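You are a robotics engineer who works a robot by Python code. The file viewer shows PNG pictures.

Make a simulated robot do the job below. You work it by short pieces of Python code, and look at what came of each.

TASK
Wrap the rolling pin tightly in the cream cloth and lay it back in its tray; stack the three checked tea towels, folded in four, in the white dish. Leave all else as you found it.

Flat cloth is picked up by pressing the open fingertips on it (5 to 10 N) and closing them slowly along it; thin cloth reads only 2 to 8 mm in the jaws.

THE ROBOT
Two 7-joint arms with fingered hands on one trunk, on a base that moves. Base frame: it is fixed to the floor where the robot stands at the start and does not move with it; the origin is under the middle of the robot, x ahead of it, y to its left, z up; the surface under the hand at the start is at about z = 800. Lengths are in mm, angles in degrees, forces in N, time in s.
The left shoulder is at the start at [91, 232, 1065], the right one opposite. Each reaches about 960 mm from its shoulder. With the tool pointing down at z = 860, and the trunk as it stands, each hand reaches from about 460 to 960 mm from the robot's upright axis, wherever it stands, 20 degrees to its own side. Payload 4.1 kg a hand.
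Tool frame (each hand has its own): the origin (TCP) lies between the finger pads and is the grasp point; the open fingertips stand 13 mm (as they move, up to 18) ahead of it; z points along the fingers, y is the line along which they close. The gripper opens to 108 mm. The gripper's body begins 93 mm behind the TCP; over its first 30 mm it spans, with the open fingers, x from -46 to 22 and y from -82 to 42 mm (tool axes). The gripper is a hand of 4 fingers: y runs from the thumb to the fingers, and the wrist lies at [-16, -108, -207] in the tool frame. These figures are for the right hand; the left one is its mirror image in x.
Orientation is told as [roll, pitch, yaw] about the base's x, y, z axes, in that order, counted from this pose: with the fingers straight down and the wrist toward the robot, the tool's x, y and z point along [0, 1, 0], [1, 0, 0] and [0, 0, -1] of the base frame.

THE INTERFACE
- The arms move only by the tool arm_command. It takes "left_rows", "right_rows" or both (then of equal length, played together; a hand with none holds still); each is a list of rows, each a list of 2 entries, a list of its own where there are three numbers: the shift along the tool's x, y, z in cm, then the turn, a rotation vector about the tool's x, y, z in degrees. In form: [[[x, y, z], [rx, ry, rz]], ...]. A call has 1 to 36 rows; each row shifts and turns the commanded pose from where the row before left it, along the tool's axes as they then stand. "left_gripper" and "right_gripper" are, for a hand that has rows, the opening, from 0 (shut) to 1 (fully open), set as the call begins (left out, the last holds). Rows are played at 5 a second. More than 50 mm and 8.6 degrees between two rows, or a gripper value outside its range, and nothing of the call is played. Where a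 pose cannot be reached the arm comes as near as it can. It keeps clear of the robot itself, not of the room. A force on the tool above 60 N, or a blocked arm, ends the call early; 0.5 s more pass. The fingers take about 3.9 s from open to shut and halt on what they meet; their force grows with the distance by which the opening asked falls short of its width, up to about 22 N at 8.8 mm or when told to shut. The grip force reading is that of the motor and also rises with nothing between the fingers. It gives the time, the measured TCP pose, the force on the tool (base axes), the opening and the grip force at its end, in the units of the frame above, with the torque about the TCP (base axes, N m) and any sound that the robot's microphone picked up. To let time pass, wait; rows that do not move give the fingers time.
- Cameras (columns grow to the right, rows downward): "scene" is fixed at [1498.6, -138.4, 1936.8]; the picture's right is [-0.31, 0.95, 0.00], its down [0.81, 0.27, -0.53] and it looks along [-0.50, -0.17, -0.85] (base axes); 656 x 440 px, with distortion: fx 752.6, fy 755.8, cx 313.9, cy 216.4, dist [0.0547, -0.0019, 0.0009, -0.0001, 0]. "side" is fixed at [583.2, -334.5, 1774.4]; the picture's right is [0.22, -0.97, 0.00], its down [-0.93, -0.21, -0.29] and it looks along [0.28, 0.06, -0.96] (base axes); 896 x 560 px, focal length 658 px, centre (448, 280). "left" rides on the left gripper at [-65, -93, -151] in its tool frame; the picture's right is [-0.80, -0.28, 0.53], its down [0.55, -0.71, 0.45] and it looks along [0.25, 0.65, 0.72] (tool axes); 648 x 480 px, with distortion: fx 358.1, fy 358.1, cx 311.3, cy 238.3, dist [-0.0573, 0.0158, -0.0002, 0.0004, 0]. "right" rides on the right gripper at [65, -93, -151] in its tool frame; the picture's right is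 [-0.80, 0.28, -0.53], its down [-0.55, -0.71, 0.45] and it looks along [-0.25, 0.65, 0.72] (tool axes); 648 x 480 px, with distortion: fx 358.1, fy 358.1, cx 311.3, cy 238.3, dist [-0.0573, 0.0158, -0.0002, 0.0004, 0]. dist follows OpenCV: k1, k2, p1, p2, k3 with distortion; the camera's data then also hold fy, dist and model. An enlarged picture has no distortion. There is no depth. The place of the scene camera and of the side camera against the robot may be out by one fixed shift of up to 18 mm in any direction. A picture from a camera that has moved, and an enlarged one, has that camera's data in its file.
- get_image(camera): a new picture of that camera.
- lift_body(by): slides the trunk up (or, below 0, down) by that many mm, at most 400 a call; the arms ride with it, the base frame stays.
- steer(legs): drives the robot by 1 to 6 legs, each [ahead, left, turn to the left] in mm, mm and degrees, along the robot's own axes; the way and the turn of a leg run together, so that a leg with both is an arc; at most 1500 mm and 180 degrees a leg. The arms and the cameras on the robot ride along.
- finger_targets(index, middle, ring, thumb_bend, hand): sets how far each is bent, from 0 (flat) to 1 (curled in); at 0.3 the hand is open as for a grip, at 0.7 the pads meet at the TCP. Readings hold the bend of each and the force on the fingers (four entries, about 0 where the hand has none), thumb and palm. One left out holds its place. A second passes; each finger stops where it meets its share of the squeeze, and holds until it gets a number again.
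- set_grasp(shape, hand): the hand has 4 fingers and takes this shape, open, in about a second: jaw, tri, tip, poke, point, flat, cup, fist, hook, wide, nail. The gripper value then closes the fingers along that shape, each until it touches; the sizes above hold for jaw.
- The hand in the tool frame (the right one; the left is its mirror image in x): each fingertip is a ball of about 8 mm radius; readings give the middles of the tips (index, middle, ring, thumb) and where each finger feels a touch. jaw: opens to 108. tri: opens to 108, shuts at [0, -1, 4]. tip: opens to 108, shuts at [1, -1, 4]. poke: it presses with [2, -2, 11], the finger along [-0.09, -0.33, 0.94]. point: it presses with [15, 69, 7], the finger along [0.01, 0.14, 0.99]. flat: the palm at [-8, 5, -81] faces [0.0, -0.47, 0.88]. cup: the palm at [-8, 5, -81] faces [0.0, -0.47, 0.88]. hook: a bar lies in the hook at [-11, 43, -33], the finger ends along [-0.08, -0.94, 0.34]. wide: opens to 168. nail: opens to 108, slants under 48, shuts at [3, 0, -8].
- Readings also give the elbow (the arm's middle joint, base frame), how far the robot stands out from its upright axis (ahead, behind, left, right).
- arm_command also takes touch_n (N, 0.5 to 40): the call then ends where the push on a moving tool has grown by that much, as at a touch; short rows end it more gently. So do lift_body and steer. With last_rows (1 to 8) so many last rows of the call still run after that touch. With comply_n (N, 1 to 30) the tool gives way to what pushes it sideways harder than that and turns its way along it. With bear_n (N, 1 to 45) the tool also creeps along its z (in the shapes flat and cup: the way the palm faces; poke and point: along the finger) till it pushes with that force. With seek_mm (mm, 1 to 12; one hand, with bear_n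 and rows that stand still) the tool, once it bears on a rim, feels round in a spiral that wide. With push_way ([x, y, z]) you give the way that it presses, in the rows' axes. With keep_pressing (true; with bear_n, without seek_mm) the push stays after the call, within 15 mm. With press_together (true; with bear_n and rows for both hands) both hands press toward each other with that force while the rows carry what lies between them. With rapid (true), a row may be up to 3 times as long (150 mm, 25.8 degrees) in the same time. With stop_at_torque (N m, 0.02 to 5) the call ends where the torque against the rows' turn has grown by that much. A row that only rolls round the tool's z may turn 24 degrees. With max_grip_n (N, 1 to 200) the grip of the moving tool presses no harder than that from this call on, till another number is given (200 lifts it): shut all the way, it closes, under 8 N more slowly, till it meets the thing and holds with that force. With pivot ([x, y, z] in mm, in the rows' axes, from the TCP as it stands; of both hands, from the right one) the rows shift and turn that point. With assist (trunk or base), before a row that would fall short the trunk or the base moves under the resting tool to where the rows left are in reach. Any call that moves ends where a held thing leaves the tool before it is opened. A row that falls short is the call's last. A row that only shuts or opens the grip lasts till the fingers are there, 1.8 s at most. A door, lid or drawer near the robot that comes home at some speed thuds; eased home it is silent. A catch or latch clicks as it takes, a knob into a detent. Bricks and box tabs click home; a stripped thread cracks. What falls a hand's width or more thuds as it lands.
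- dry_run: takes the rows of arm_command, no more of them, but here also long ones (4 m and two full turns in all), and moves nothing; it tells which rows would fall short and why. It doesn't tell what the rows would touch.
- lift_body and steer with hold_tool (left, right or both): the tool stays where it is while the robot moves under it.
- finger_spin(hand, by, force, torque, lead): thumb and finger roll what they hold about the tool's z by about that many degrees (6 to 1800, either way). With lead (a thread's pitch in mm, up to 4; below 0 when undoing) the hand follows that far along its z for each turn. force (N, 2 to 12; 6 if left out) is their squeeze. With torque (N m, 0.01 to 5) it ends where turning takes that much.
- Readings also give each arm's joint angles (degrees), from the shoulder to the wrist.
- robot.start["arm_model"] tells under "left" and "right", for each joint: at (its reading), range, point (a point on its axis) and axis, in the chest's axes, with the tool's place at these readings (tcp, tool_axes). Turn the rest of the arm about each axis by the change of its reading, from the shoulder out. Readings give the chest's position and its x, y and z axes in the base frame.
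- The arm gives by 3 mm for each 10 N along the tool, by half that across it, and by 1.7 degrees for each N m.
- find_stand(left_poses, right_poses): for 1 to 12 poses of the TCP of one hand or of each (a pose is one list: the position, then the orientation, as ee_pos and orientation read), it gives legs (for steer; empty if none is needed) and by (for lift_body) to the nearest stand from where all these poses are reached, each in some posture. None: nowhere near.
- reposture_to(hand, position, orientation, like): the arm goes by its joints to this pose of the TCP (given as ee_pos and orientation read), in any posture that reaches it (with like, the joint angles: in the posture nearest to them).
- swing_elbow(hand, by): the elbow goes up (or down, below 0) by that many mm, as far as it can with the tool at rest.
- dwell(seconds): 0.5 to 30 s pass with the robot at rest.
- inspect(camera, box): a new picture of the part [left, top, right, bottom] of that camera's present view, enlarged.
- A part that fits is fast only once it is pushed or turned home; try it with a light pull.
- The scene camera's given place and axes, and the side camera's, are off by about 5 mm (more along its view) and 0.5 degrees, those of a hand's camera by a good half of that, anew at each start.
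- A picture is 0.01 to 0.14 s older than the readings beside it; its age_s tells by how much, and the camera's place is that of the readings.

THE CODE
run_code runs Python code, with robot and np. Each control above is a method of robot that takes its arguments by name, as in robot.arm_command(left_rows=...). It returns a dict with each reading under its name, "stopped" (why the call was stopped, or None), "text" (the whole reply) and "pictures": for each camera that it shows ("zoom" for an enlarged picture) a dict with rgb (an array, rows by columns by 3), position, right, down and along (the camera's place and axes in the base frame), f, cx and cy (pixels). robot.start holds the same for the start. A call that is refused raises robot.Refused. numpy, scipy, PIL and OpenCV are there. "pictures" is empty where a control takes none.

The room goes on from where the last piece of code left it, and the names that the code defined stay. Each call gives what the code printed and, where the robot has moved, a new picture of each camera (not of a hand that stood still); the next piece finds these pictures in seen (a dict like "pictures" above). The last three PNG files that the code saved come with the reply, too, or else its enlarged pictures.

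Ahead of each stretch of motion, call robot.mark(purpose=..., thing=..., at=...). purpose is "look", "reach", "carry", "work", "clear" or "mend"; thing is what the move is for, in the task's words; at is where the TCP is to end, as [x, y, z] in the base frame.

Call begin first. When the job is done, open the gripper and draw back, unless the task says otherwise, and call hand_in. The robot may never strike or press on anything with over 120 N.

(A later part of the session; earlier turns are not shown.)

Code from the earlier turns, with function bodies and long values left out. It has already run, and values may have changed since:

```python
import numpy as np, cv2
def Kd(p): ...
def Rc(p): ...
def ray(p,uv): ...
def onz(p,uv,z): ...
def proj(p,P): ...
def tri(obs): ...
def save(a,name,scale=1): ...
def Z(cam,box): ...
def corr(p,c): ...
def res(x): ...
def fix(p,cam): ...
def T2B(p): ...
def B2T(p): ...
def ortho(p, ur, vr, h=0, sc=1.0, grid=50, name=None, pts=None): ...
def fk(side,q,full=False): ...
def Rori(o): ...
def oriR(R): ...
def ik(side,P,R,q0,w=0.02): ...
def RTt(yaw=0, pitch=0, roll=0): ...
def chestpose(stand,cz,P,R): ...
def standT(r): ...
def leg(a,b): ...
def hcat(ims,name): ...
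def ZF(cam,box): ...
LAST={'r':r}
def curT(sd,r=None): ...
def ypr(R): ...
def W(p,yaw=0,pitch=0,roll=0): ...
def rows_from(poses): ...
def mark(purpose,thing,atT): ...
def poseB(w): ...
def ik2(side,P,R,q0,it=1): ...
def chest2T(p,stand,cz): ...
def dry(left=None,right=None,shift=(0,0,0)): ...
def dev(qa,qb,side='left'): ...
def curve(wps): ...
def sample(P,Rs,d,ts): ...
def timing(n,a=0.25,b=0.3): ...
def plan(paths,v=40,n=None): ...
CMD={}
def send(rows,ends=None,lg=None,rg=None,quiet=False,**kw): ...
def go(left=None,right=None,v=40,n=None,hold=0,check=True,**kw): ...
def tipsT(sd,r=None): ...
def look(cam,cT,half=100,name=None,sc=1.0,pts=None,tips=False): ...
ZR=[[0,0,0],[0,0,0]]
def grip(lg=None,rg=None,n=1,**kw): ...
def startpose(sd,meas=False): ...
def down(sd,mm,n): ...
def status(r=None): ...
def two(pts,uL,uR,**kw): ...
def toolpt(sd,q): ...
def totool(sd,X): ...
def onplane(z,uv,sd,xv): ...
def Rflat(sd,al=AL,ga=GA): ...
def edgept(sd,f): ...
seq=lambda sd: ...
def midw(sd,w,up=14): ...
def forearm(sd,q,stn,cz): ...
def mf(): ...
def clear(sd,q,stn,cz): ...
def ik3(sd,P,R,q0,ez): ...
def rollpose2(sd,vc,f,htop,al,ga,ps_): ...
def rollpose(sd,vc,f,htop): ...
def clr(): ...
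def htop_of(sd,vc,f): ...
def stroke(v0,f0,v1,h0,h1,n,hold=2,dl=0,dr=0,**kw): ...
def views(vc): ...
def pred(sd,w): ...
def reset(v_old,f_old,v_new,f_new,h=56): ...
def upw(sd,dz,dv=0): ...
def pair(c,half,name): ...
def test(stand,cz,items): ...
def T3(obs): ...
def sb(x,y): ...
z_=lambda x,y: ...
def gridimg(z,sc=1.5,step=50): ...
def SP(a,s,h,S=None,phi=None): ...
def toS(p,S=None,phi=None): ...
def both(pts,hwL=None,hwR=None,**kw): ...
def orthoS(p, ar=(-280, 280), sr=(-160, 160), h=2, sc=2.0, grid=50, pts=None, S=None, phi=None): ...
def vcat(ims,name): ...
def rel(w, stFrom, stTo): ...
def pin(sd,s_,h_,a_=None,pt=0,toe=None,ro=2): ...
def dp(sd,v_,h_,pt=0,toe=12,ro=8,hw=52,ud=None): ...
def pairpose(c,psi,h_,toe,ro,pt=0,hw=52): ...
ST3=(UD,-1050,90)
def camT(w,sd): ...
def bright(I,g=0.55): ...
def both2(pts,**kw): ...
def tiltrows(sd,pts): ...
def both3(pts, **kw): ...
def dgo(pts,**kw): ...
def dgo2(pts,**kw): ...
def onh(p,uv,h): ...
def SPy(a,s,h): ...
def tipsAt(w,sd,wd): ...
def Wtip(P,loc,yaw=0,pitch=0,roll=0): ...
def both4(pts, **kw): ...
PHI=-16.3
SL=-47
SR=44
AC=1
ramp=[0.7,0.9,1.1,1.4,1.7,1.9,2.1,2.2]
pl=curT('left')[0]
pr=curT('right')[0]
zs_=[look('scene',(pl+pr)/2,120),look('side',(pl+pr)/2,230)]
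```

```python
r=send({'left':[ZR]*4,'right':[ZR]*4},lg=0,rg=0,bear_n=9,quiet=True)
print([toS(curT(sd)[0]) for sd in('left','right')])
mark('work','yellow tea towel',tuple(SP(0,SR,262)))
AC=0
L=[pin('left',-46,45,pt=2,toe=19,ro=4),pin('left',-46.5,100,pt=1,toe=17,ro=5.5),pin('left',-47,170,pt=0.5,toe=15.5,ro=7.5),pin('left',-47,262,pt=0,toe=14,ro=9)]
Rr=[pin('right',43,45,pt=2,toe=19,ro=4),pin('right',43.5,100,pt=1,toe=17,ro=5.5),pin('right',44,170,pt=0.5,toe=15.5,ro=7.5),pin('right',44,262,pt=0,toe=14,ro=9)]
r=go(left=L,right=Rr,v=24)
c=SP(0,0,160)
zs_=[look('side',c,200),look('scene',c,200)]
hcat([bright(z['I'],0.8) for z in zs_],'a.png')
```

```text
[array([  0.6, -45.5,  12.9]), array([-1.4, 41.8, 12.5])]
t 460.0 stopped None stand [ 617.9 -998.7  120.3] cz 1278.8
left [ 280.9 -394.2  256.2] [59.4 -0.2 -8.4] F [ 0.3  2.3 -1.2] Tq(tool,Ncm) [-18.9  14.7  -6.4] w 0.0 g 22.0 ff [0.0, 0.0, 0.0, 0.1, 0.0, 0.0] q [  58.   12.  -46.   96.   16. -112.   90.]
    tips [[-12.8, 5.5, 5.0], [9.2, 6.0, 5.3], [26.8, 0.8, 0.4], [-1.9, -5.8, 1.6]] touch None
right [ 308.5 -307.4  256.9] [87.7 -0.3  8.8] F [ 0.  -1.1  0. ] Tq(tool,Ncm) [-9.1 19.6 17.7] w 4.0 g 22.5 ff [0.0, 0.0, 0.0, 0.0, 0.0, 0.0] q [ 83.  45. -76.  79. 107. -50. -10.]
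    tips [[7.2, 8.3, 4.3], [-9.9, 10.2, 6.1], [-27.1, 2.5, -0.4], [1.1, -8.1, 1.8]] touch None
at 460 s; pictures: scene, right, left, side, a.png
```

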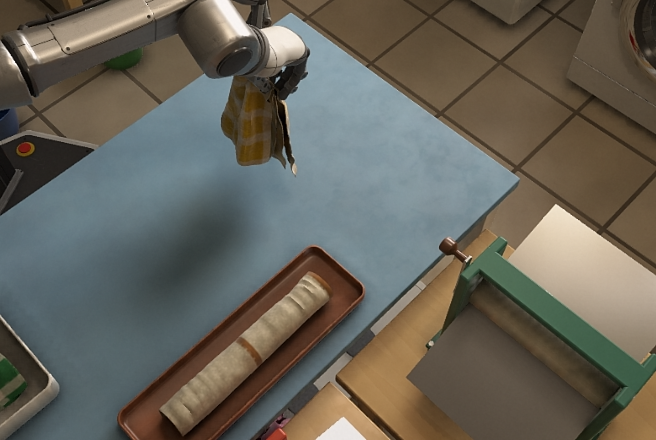

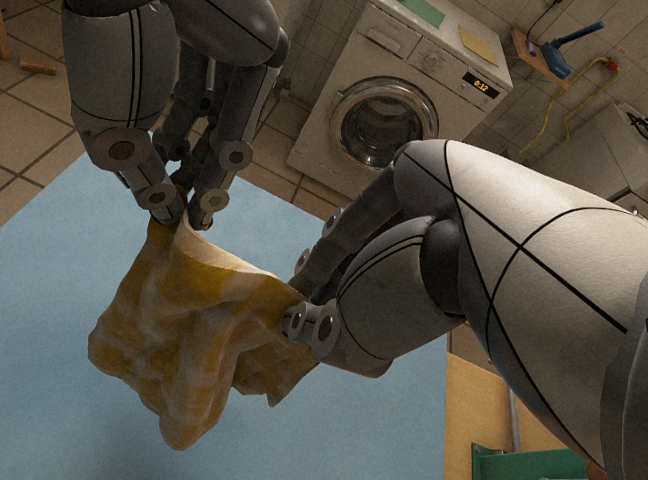

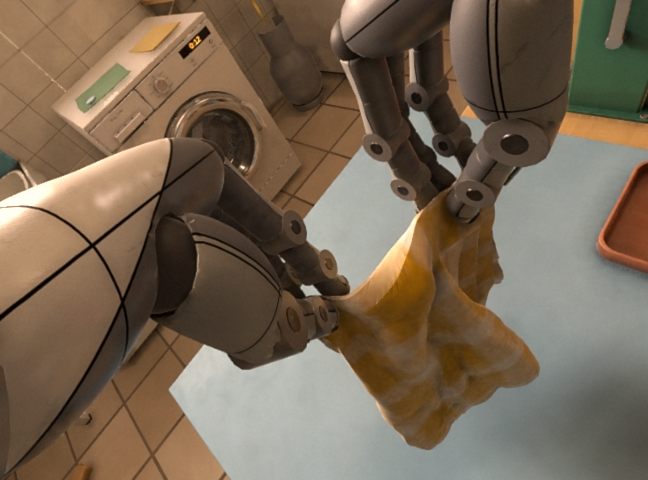

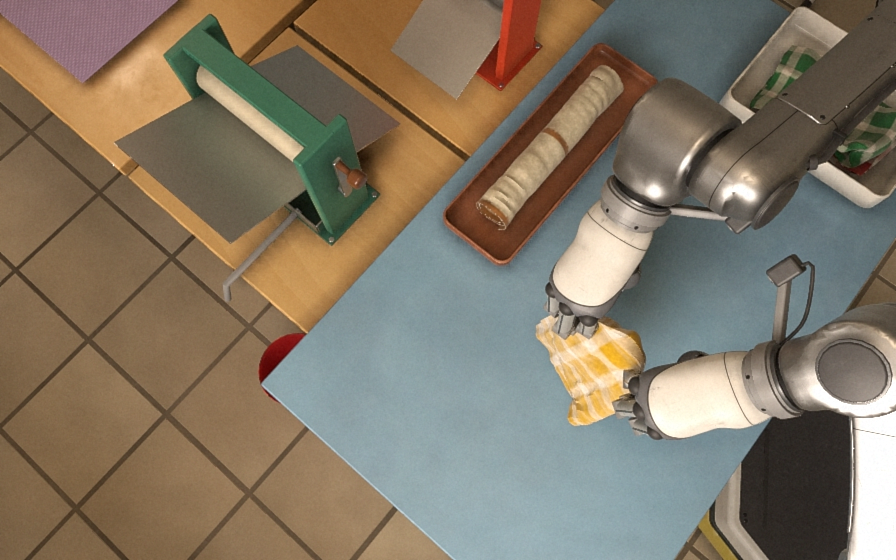

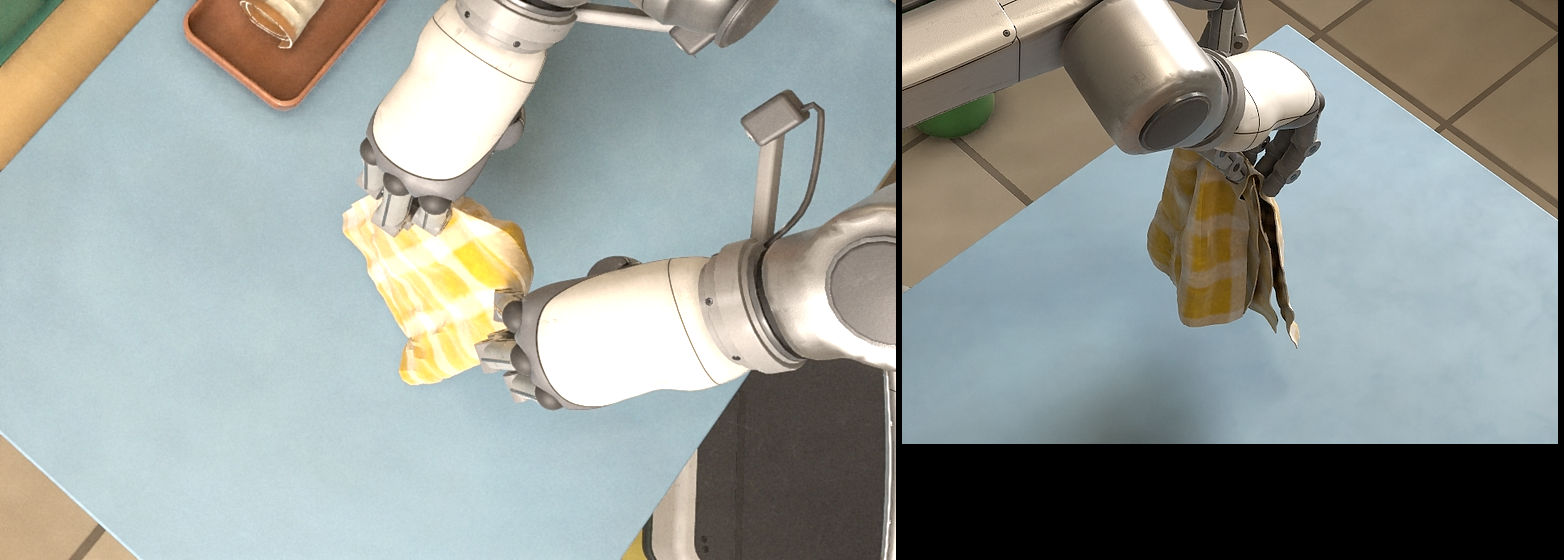

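```python
zl=ZF('left',[310,180,570,460]); zr=ZF('right',[70,200,350,465]); zc=ZF('scene',[200,70,320,190]); zs=ZF('side',[520,300,670,440])
hcat([bright(gridimg(zl,1.3),0.8),bright(gridimg(zr,1.3),0.55)],'a.png'); hcat([bright(gridimg(zc,1.3),0.55),gridimg(zs,1)],'b.png')
```

```text
at 461 s; pictures: a.png, b.png
```

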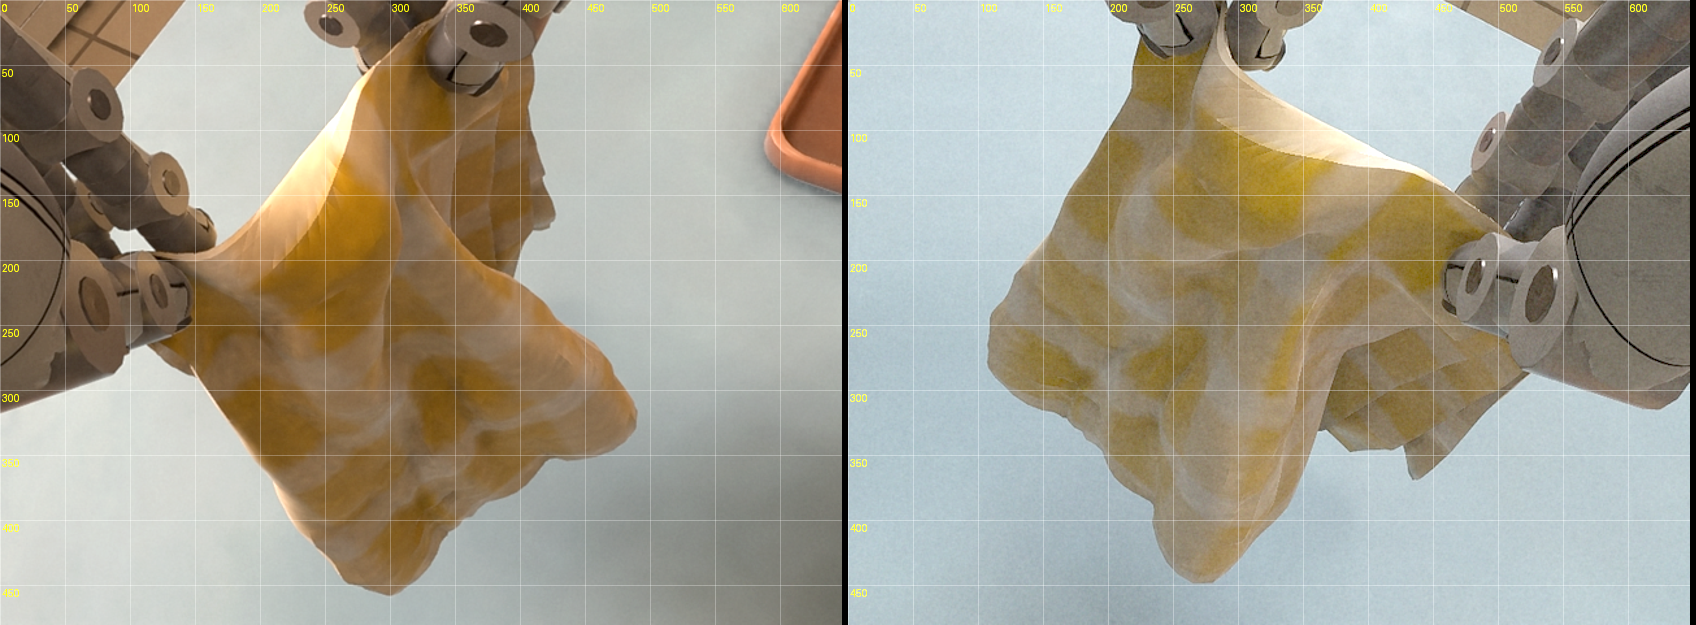

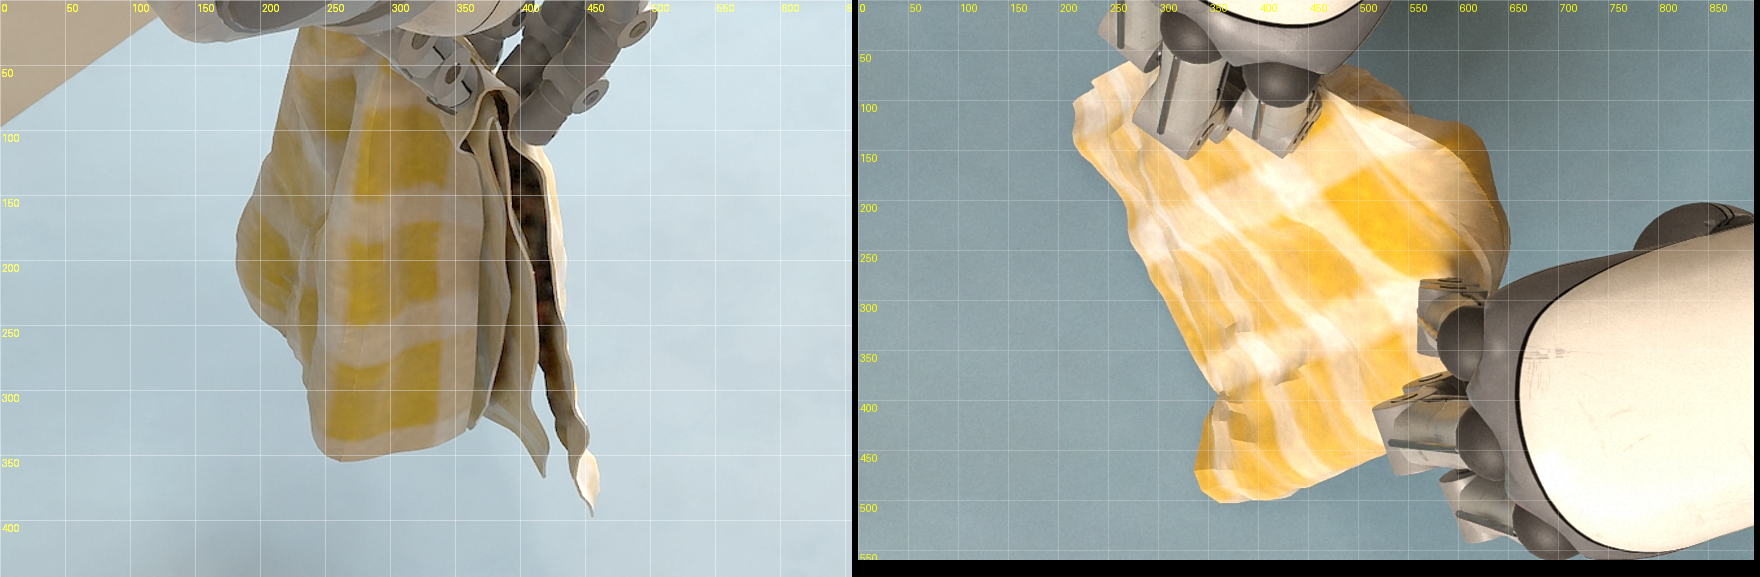

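```python
for nm,o in[('right bulge',[(zl,(488,325)),(zr,(275,448)),(zc,(255,353))]),('flange end',[(zc,(361,330)),(zr,(366,330))]),('left bulge',[(zl,(298,457)),(zr,(108,280))]),('left bulge c',[(zl,(298,457)),(zc,(190,225))]),
            ('far outer corner',[(zc,(455,397)),(zr,(436,368))]),('far inner corner',[(zc,(419,366)),(zr,(386,347))]),('far outer l',[(zc,(455,397)),(zl,(426,168))]),('mid bottom',[(zl,(420,353)),(zr,(232,388))]),('mid bottom2',[(zl,(347,400)),(zr,(190,335))])]:
    X,e=T3(o); print(nm,toS(X),e)
```

```text
right bulge [67.6 45.2 91.8] [1.3, 1.3, 2.2]
flange end [10.2 46.1 77.8] [7.5, 7.5]
left bulge [ 58.9 -57.4  95. ] [0.6, 0.6]
left bulge c [ 55.3 -60.9  58.7] [1.6, 1.6]
far outer corner [-9.5 90.  59.1] [1.5, 1.5]
far inner corner [-4.2 61.9 51.9] [0.7, 0.7]
far outer l [-7.7 95.  67.4] [2.1, 2.1]
mid bottom [60.1 14.3 99.8] [1.0, 1.0]
mid bottom2 [ 45.6 -23.2  31. ] [0.9, 0.9]
at 461 s; pictures: none, as the robot has not moved
```

```python
cur=tuple(standT(LAST['r'])); HWG=47.5; UDY=895
tg={sd:rel(dp(sd,-290,290,3,toe=14,ro=9,hw=HWG,ud=UDY),ST3,cur) for sd in('left','right')}
c1=(tg['left'][0]+tg['right'][0])[:2]/2; d=tg['right'][0]-tg['left'][0]; psi1=np.degrees(np.arctan2(d[1],d[0]))
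c0=(curT('left')[0]+curT('right')[0])[:2]/2; psi0=90+PHI
print(c0,psi0,c1,psi1,leg(cur,ST3))
ws=[pairpose(c0+(c1-c0)*f,psi0+(psi1-psi0)*f,257+33*min(1,f*1.5),14,9,3*f,45.5+2*f) for f in np.linspace(0.2,1,5)]
mark('carry','yellow tea towel',(910,-470,70))
r=go(left=[w['left'] for w in ws],right=[w['right'] for w in ws],v=22)
zD=ZF('side',[720,0,896,210])
hcat([gridimg(zD,1),ortho(zD,(800,1040),(-550,-250),h=25,sc=2.3,grid=20)],'a.png')
```

```text
[ 294.7 -350.8] 73.7 [ 215.5 -353.6] 30.299999999999986 [-129.2, -278.5, -30.3]
t 463.8 stopped None stand [ 617.9 -998.7  120.3] cz 1277.8
left [ 174.4 -378.5  289.6] [16.4  2.9 -9.6] F [ 4.6  2.1 -0.8] Tq(tool,Ncm) [-28.   19.8 -15.6] w 0.0 g 21.9 ff [0.1, 0.0, 0.0, 0.0, 0.1, 0.0] q [ 58.  30. -38.  95.  42. -81.  45.]
    tips [[-12.9, 6.3, 5.0], [9.3, 6.5, 5.1], [26.8, 0.8, 0.4], [-1.9, -5.8, 1.6]] touch None
right [ 254.5 -330.3  291. ] [44.1  3.   9.2] F [-2.6 -0.9  0.3] Tq(tool,Ncm) [  9.1  35.5 -19. ] w 0.5 g 22.2 ff [0.0, 0.0, 0.0, 0.1, 0.0, 0.0] q [ 90.  44. -91.  96.  59. -48.  77.]
    tips [[10.5, 6.1, 5.3], [-10.3, 10.4, 5.8], [-26.9, 1.0, 0.0], [1.1, -8.1, 1.8]] touch None
at 464 s; pictures: scene, right, left, side, a.png
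```

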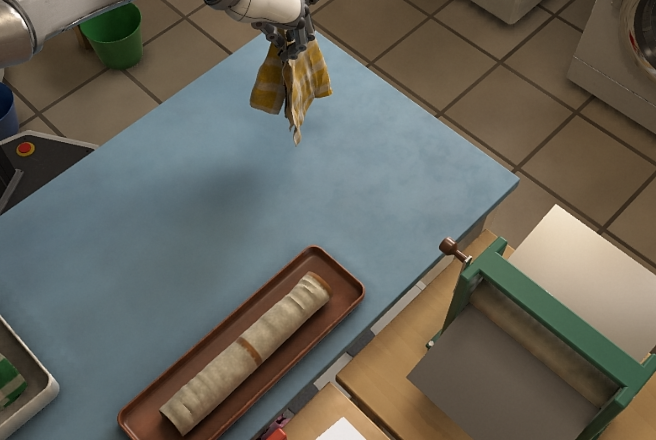

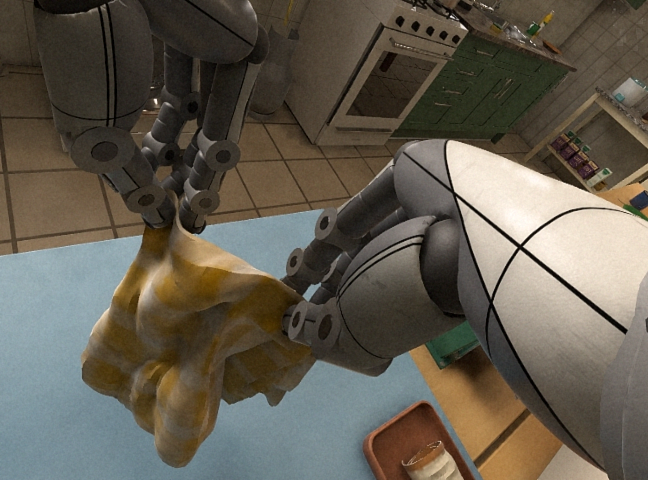

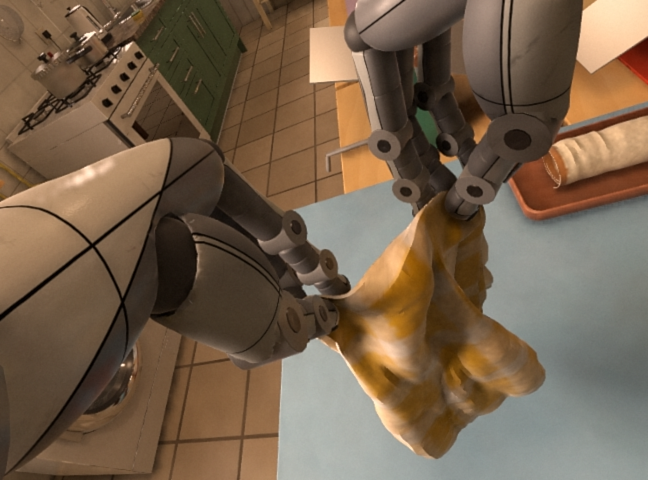

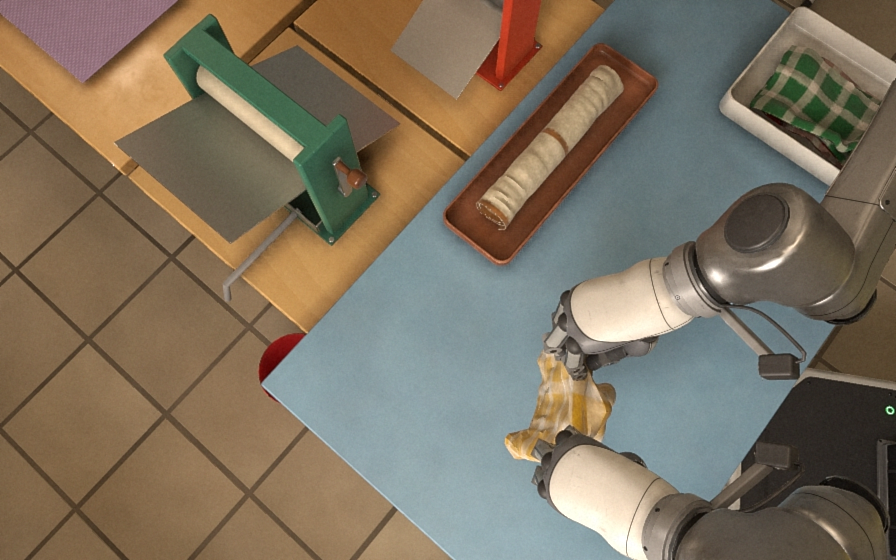

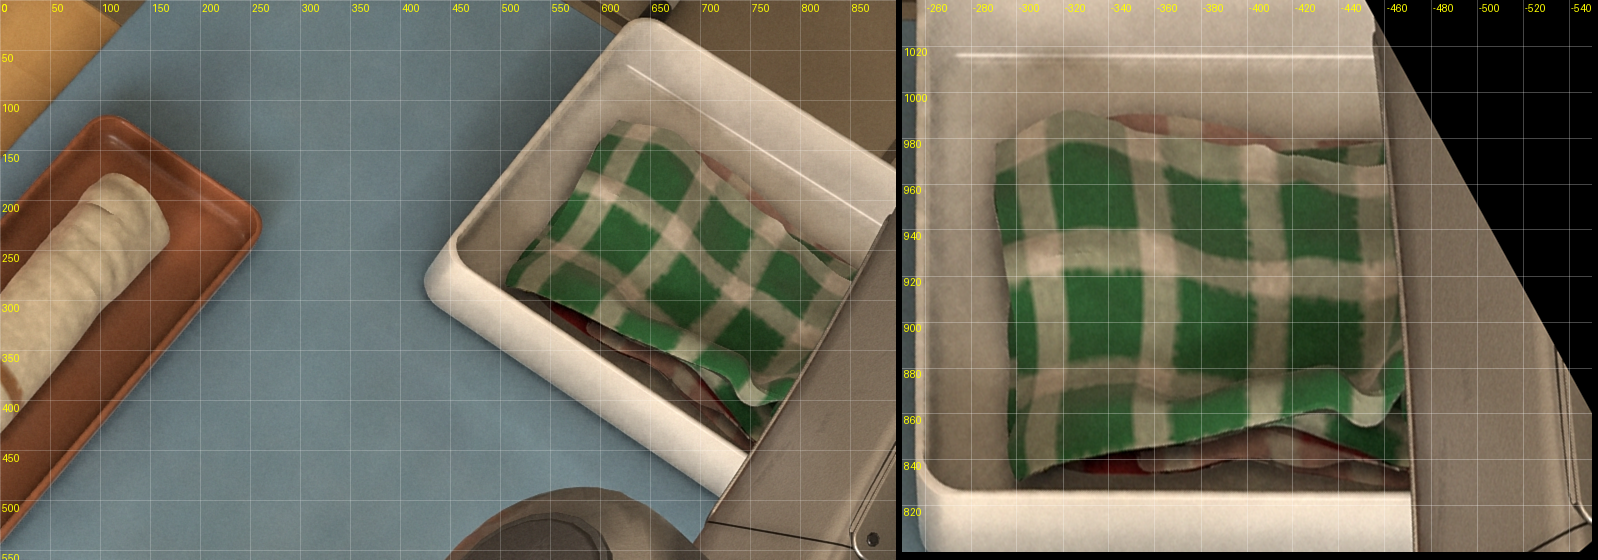

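```python
r=robot.steer(legs=[leg(standT(LAST['r']),ST3)]); LAST['r']=r; CMD.clear(); status()
zl=ZF('left',[310,180,600,480]); zr=ZF('right',[50,200,350,480]); zS=ZF('side',[730,0,896,140]); zC=ZF('scene',[0,330,90,440])
hcat([bright(gridimg(zl,1),0.8),bright(gridimg(zr,1),0.6)],'a.png'); hcat([gridimg(zS,1),bright(gridimg(zC,1),0.7)],'b.png')
```

```text
t 469.1 stopped None stand [  917.6 -1047.2    90.4] cz 1277.8
left [ 846.8 -290.7  289.6] [-13.8   3.1  -9.5] F [ 4.5 -0.3  0.1] Tq(tool,Ncm) [-8.5  1.7 -2.6] w 0.0 g 21.6 ff [0.1, 0.0, 0.1, 0.0, 0.0, 0.0] q [ 58.  30. -38.  95.  42. -80.  45.]
    tips [[-12.9, 6.3, 5.0], [10.2, 5.7, 5.1], [26.8, 0.8, 0.4], [-2.2, -4.4, 1.4]] touch None
right [ 939.7 -289.3  291.1] [13.9  3.   9.2] F [-4.2 -0.1 -1.1] Tq(tool,Ncm) [ 3.7 20.4 -7.4] w 0.0 g 21.4 ff [0.0, 0.0, 0.0, 0.0, 0.0, 0.0] q [ 90.  44. -91.  96.  59. -48.  76.]
    tips [[8.7, 5.9, 5.1], [-9.4, 9.5, 5.7], [-26.9, 1.0, 0.0], [-0.1, -6.9, 2.8]] touch None
at 469 s; pictures: scene, right, left, side, a.png, b.png
```

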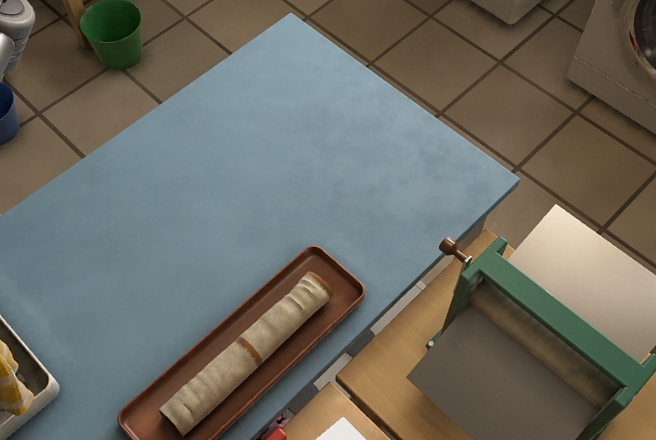

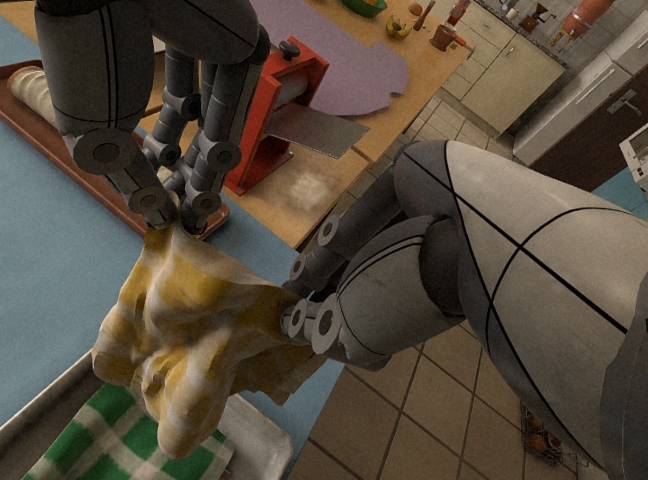

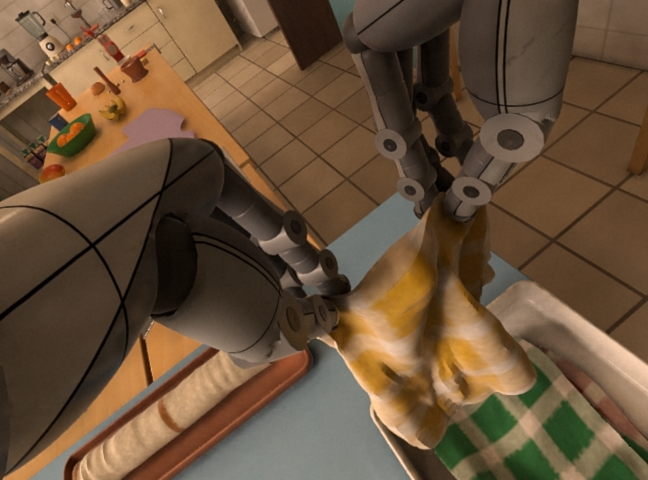

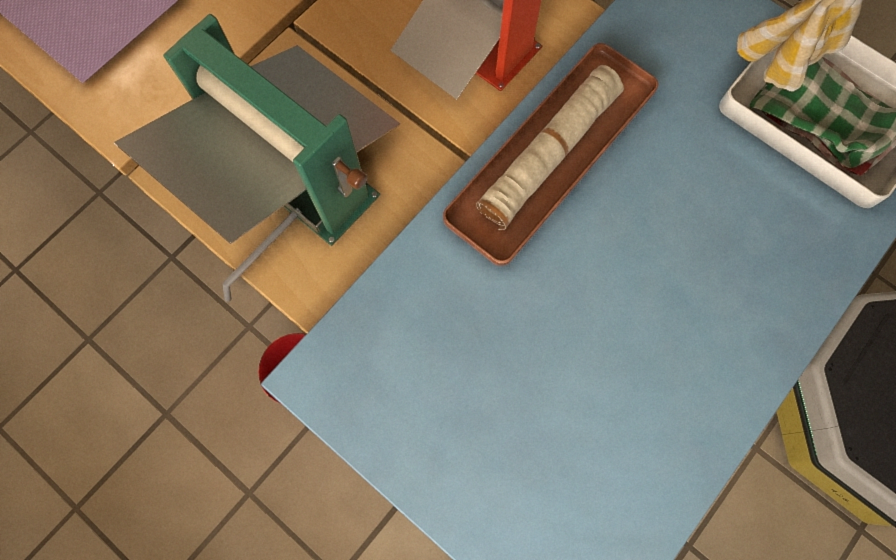

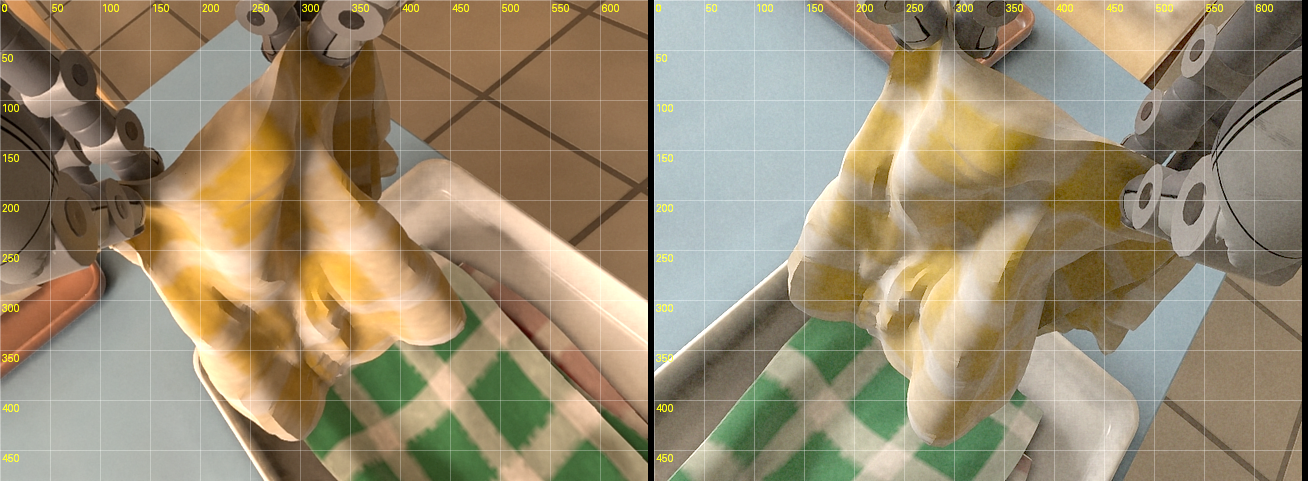

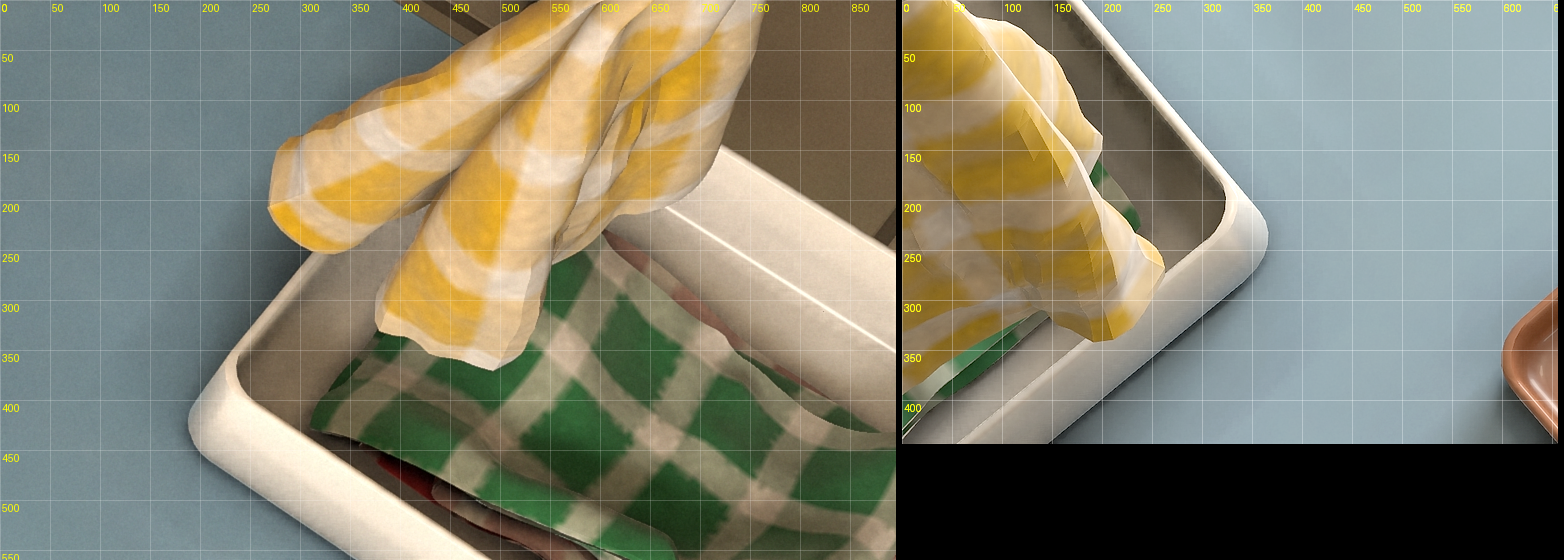

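```python
for nm,o in[('left flange end',[(zS,(378,330)),(zC,(200,137))]),('left web corner',[(zS,(495,369)),(zl,(298,440)),(zr,(135,285))]),('right bulge',[(zS,(715,165)),(zl,(465,320)),(zr,(275,443))]),('far half left',[(zS,(268,208)),(zC,(262,268))]),('far half left b',[(zS,(330,252)),(zC,(200,200))]),('far bulge',[(zS,(280,145)),(zC,(200,340))]),('far outer right',[(zl,(398,165)),(zr,(452,353))])]:
    X,e=T3(o); print(nm,X,e)
```

```text
left flange end [ 832.6 -296.4   88.4] [0.5, 0.5]
left web corner [ 836.8 -342.5  100.6] [3.0, 5.3, 4.0]
right bulge [ 935.3 -356.7  133.4] [1.6, 2.4, 2.8]
far half left [ 843.7 -235.1   97.8] [0.3, 0.3]
far half left b [ 843.3 -266.6  100. ] [3.1, 3.1]
far bulge [ 871.4 -225.3   99.9] [2.3, 2.3]
far outer right [ 977.5 -283.   133.5] [0.2, 0.2]
at 469 s; pictures: none, as the robot has not moved
```

```python
HWG=45.5
def dgo(pts,**kw):  # (v,h,pitch,u)
    return go(left=[dp('left',v_,h_,pt,toe=14,ro=9,hw=HWG,ud=u_) for v_,h_,pt,u_ in pts],right=[dp('right',v_,h_,pt,toe=14,ro=9,hw=HWG,ud=u_) for v_,h_,pt,u_ in pts],**kw)
r=dgo([(-230,274,9,896),(-178,245,14,898),(-168,212,15,899),(-186,188,15,900),(-230,172,15,902),(-285,168,15,904)],v=20)
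zl=ZF('left',[250,150,600,480]); zr=ZF('right',[40,150,380,480]); zS=ZF('side',[690,0,896,150]); zC=ZF('scene',[0,320,110,440])
hcat([bright(gridimg(zl,1),0.8),bright(gridimg(zr,1),0.6)],'a.png'); hcat([gridimg(zS,1),bright(gridimg(zC,1),0.7)],'b.png')
```

```text
t 476.5 stopped None stand [  917.5 -1047.1    90.4] cz 1277.7
left [ 858.3 -285.   168.2] [-13.8  15.   -9.1] F [ 1.6  0.9 -0.2] Tq(tool,Ncm) [16.6 27.6  5.9] w 0.0 g 22.2 ff [0.1, 0.1, 0.0, 0.0, 0.0, 0.0] q [ 43.  25. -41.  93.  21. -60.  45.]
    tips [[-13.0, 5.2, 4.6], [10.2, 5.7, 5.1], [26.8, 0.8, 0.4], [-2.2, -4.4, 1.4]] touch None
right [ 948.5 -285.3  168.4] [14.  15.   8.9] F [ 0.6  1.1 -0.3] Tq(tool,Ncm) [ 16.4  43.  -19.3] w 0.0 g 21.7 ff [0.0, 0.1, 0.0, 0.0, 0.0, 0.1] q [ 68.  41. -84.  93.  21. -43.  88.]
    tips [[7.8, 5.9, 5.4], [-9.4, 9.5, 5.7], [-26.9, 1.0, 0.0], [1.4, -8.0, 2.6]] touch None
at 477 s; pictures: scene, right, left, side, a.png, b.png
```

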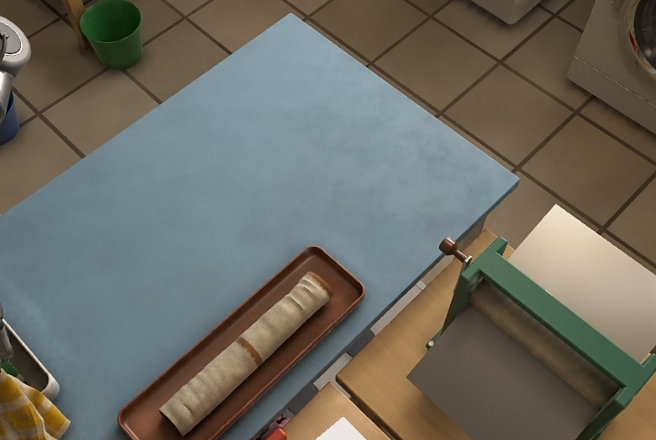

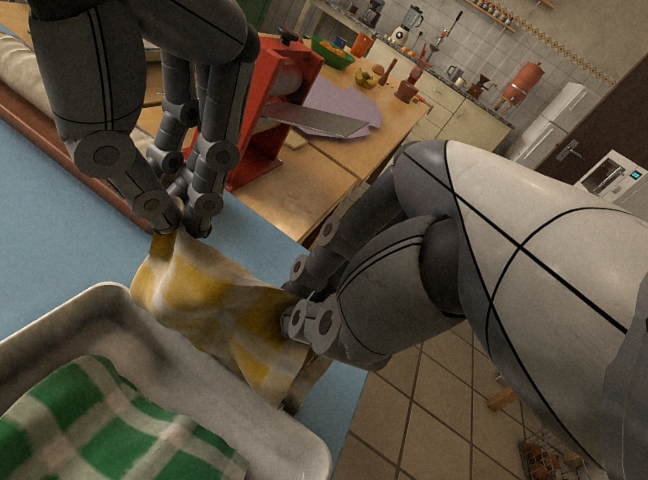

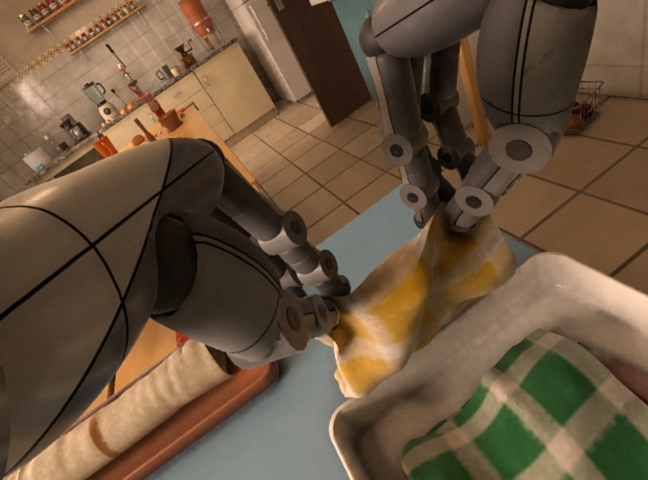

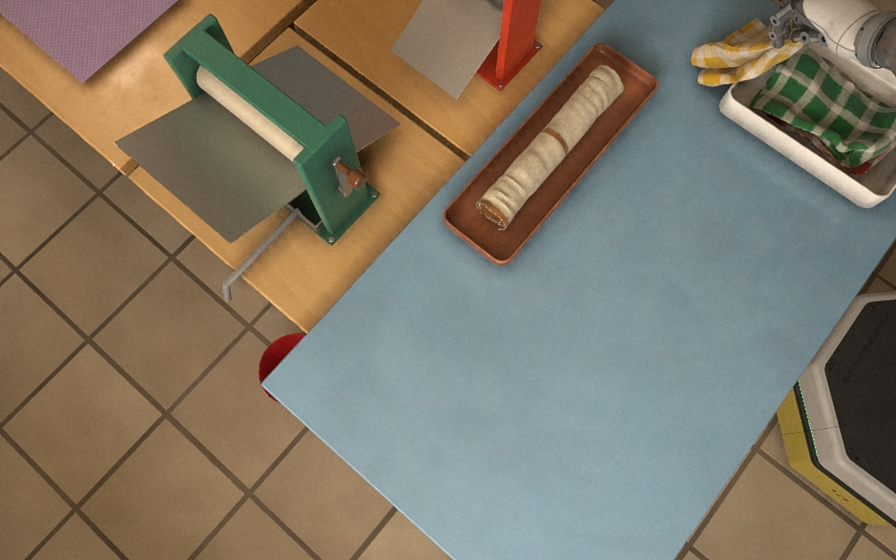

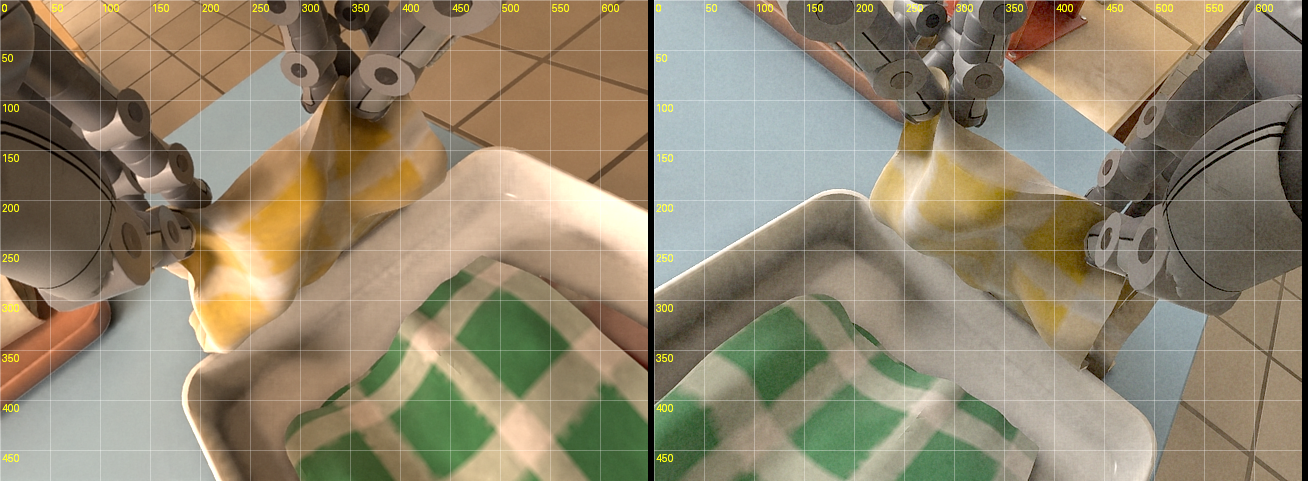

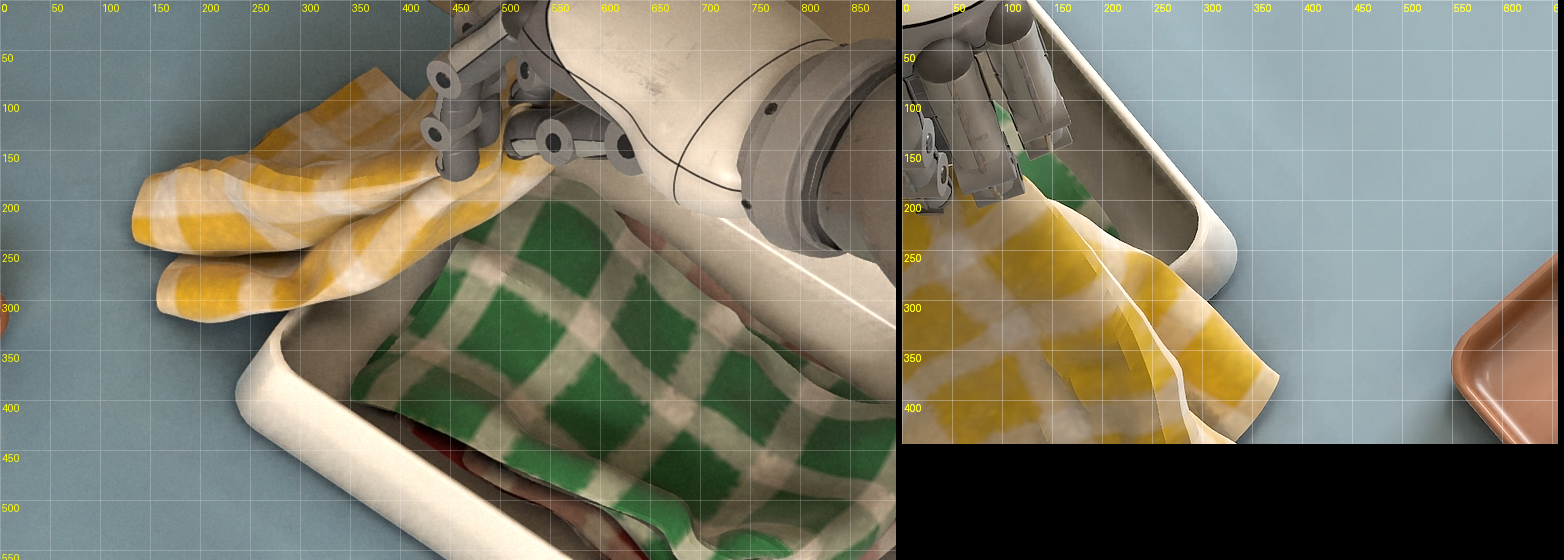

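```python
zS=ZF('side',[685,20,785,100]); zC=ZF('scene',[10,375,85,440])
hcat([bright(gridimg(zS,1),0.9),bright(gridimg(zC,1),0.75)],'b.png')
zr=ZF('right',[200,270,350,430]); zl=ZF('left',[305,320,405,420])
hcat([bright(gridimg(zl,1),0.9),bright(gridimg(zr,1),0.55)],'a.png')
```

```text
at 477 s; pictures: b.png, a.png
```

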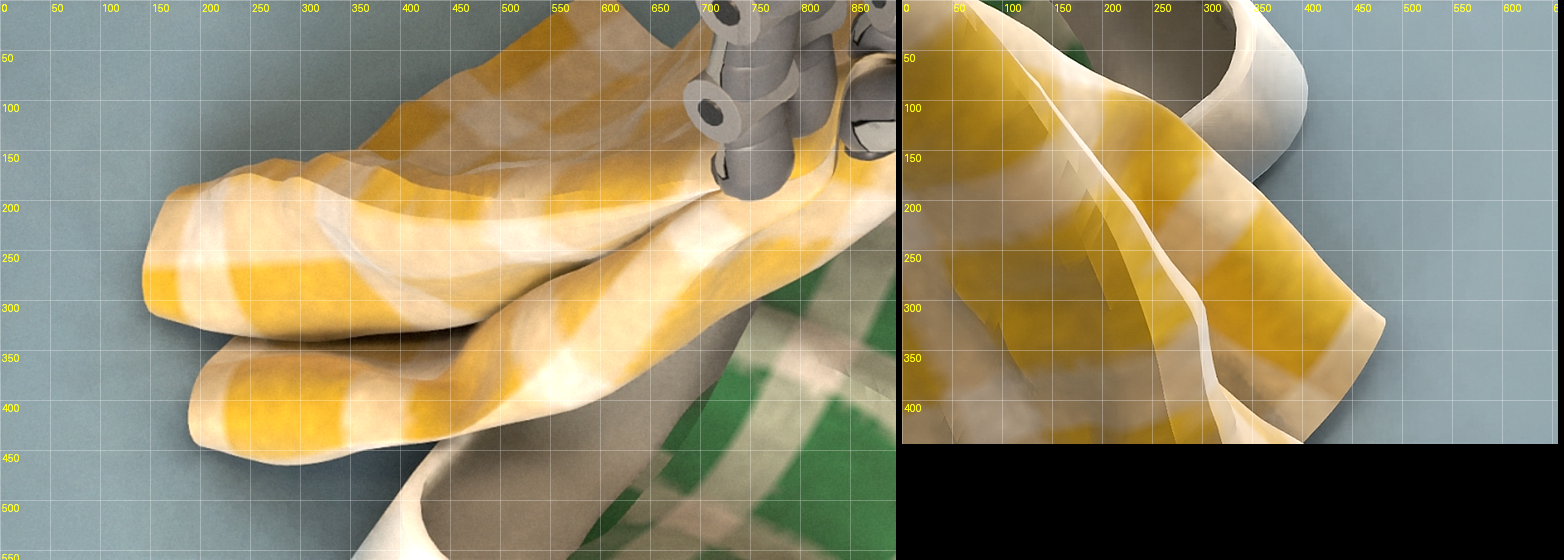

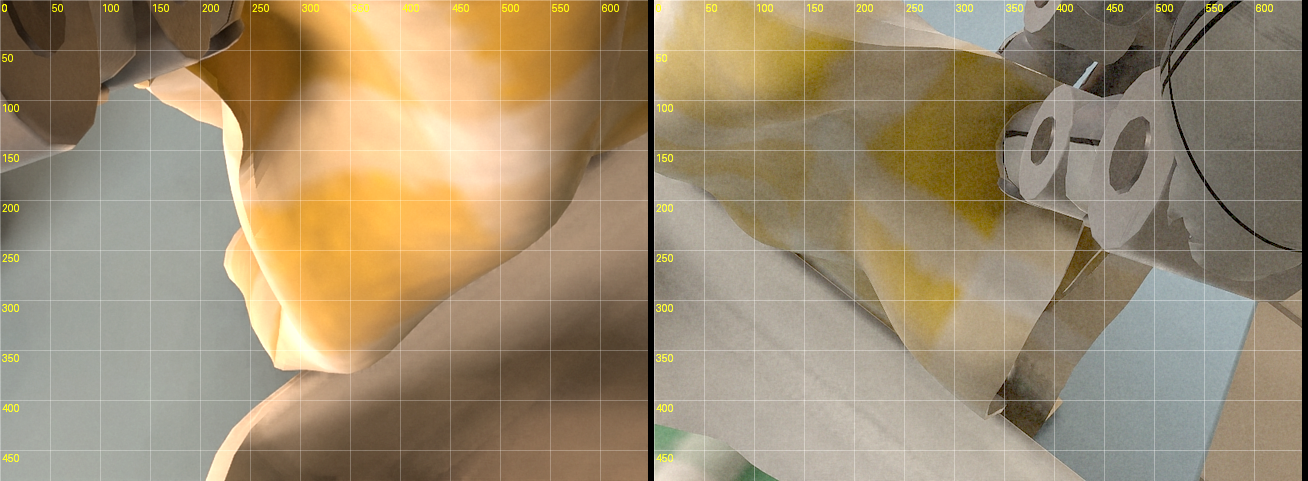

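```python
for nm,o in[('near roll tip',[(zS,(192,440)),(zC,(484,320))]),('near roll tip b',[(zS,(190,410)),(zC,(484,320))]),('near inner',[(zS,(235,340)),(zC,(400,440))]),('near inner b',[(zS,(200,372)),(zC,(420,420))]),('stripe at edge',[(zS,(375,447)),(zC,(335,165))]),('far ridge',[(zS,(320,205)),(zC,(300,300))]),('far ridge2',[(zS,(320,205)),(zC,(315,385))])]:
    X,e=T3(o); print(nm,X,e)
zS4=ZF('side',[690,0,800,100]); hcat([ortho(zS4,(790,1010),(-300,-150),h=h_,sc=3,grid=20) for h_ in(10,40)],'a.png')
```

```text
near roll tip [ 830.  -209.5    6.5] [0.2, 0.2]
near roll tip b [ 829.7 -205.4   15.3] [0.1, 0.1]
near inner [ 858.6 -201.4    7. ] [1.1, 1.1]
near inner b [ 851.7 -201.4    2.4] [1.6, 1.6]
stripe at edge [ 831.9 -246.2   37. ] [0.3, 0.3]
far ridge [ 850.6 -206.4   73.2] [3.7, 3.7]
far ridge2 [ 861.8 -201.5   55.9] [0.7, 0.7]
at 477 s; pictures: a.png
```

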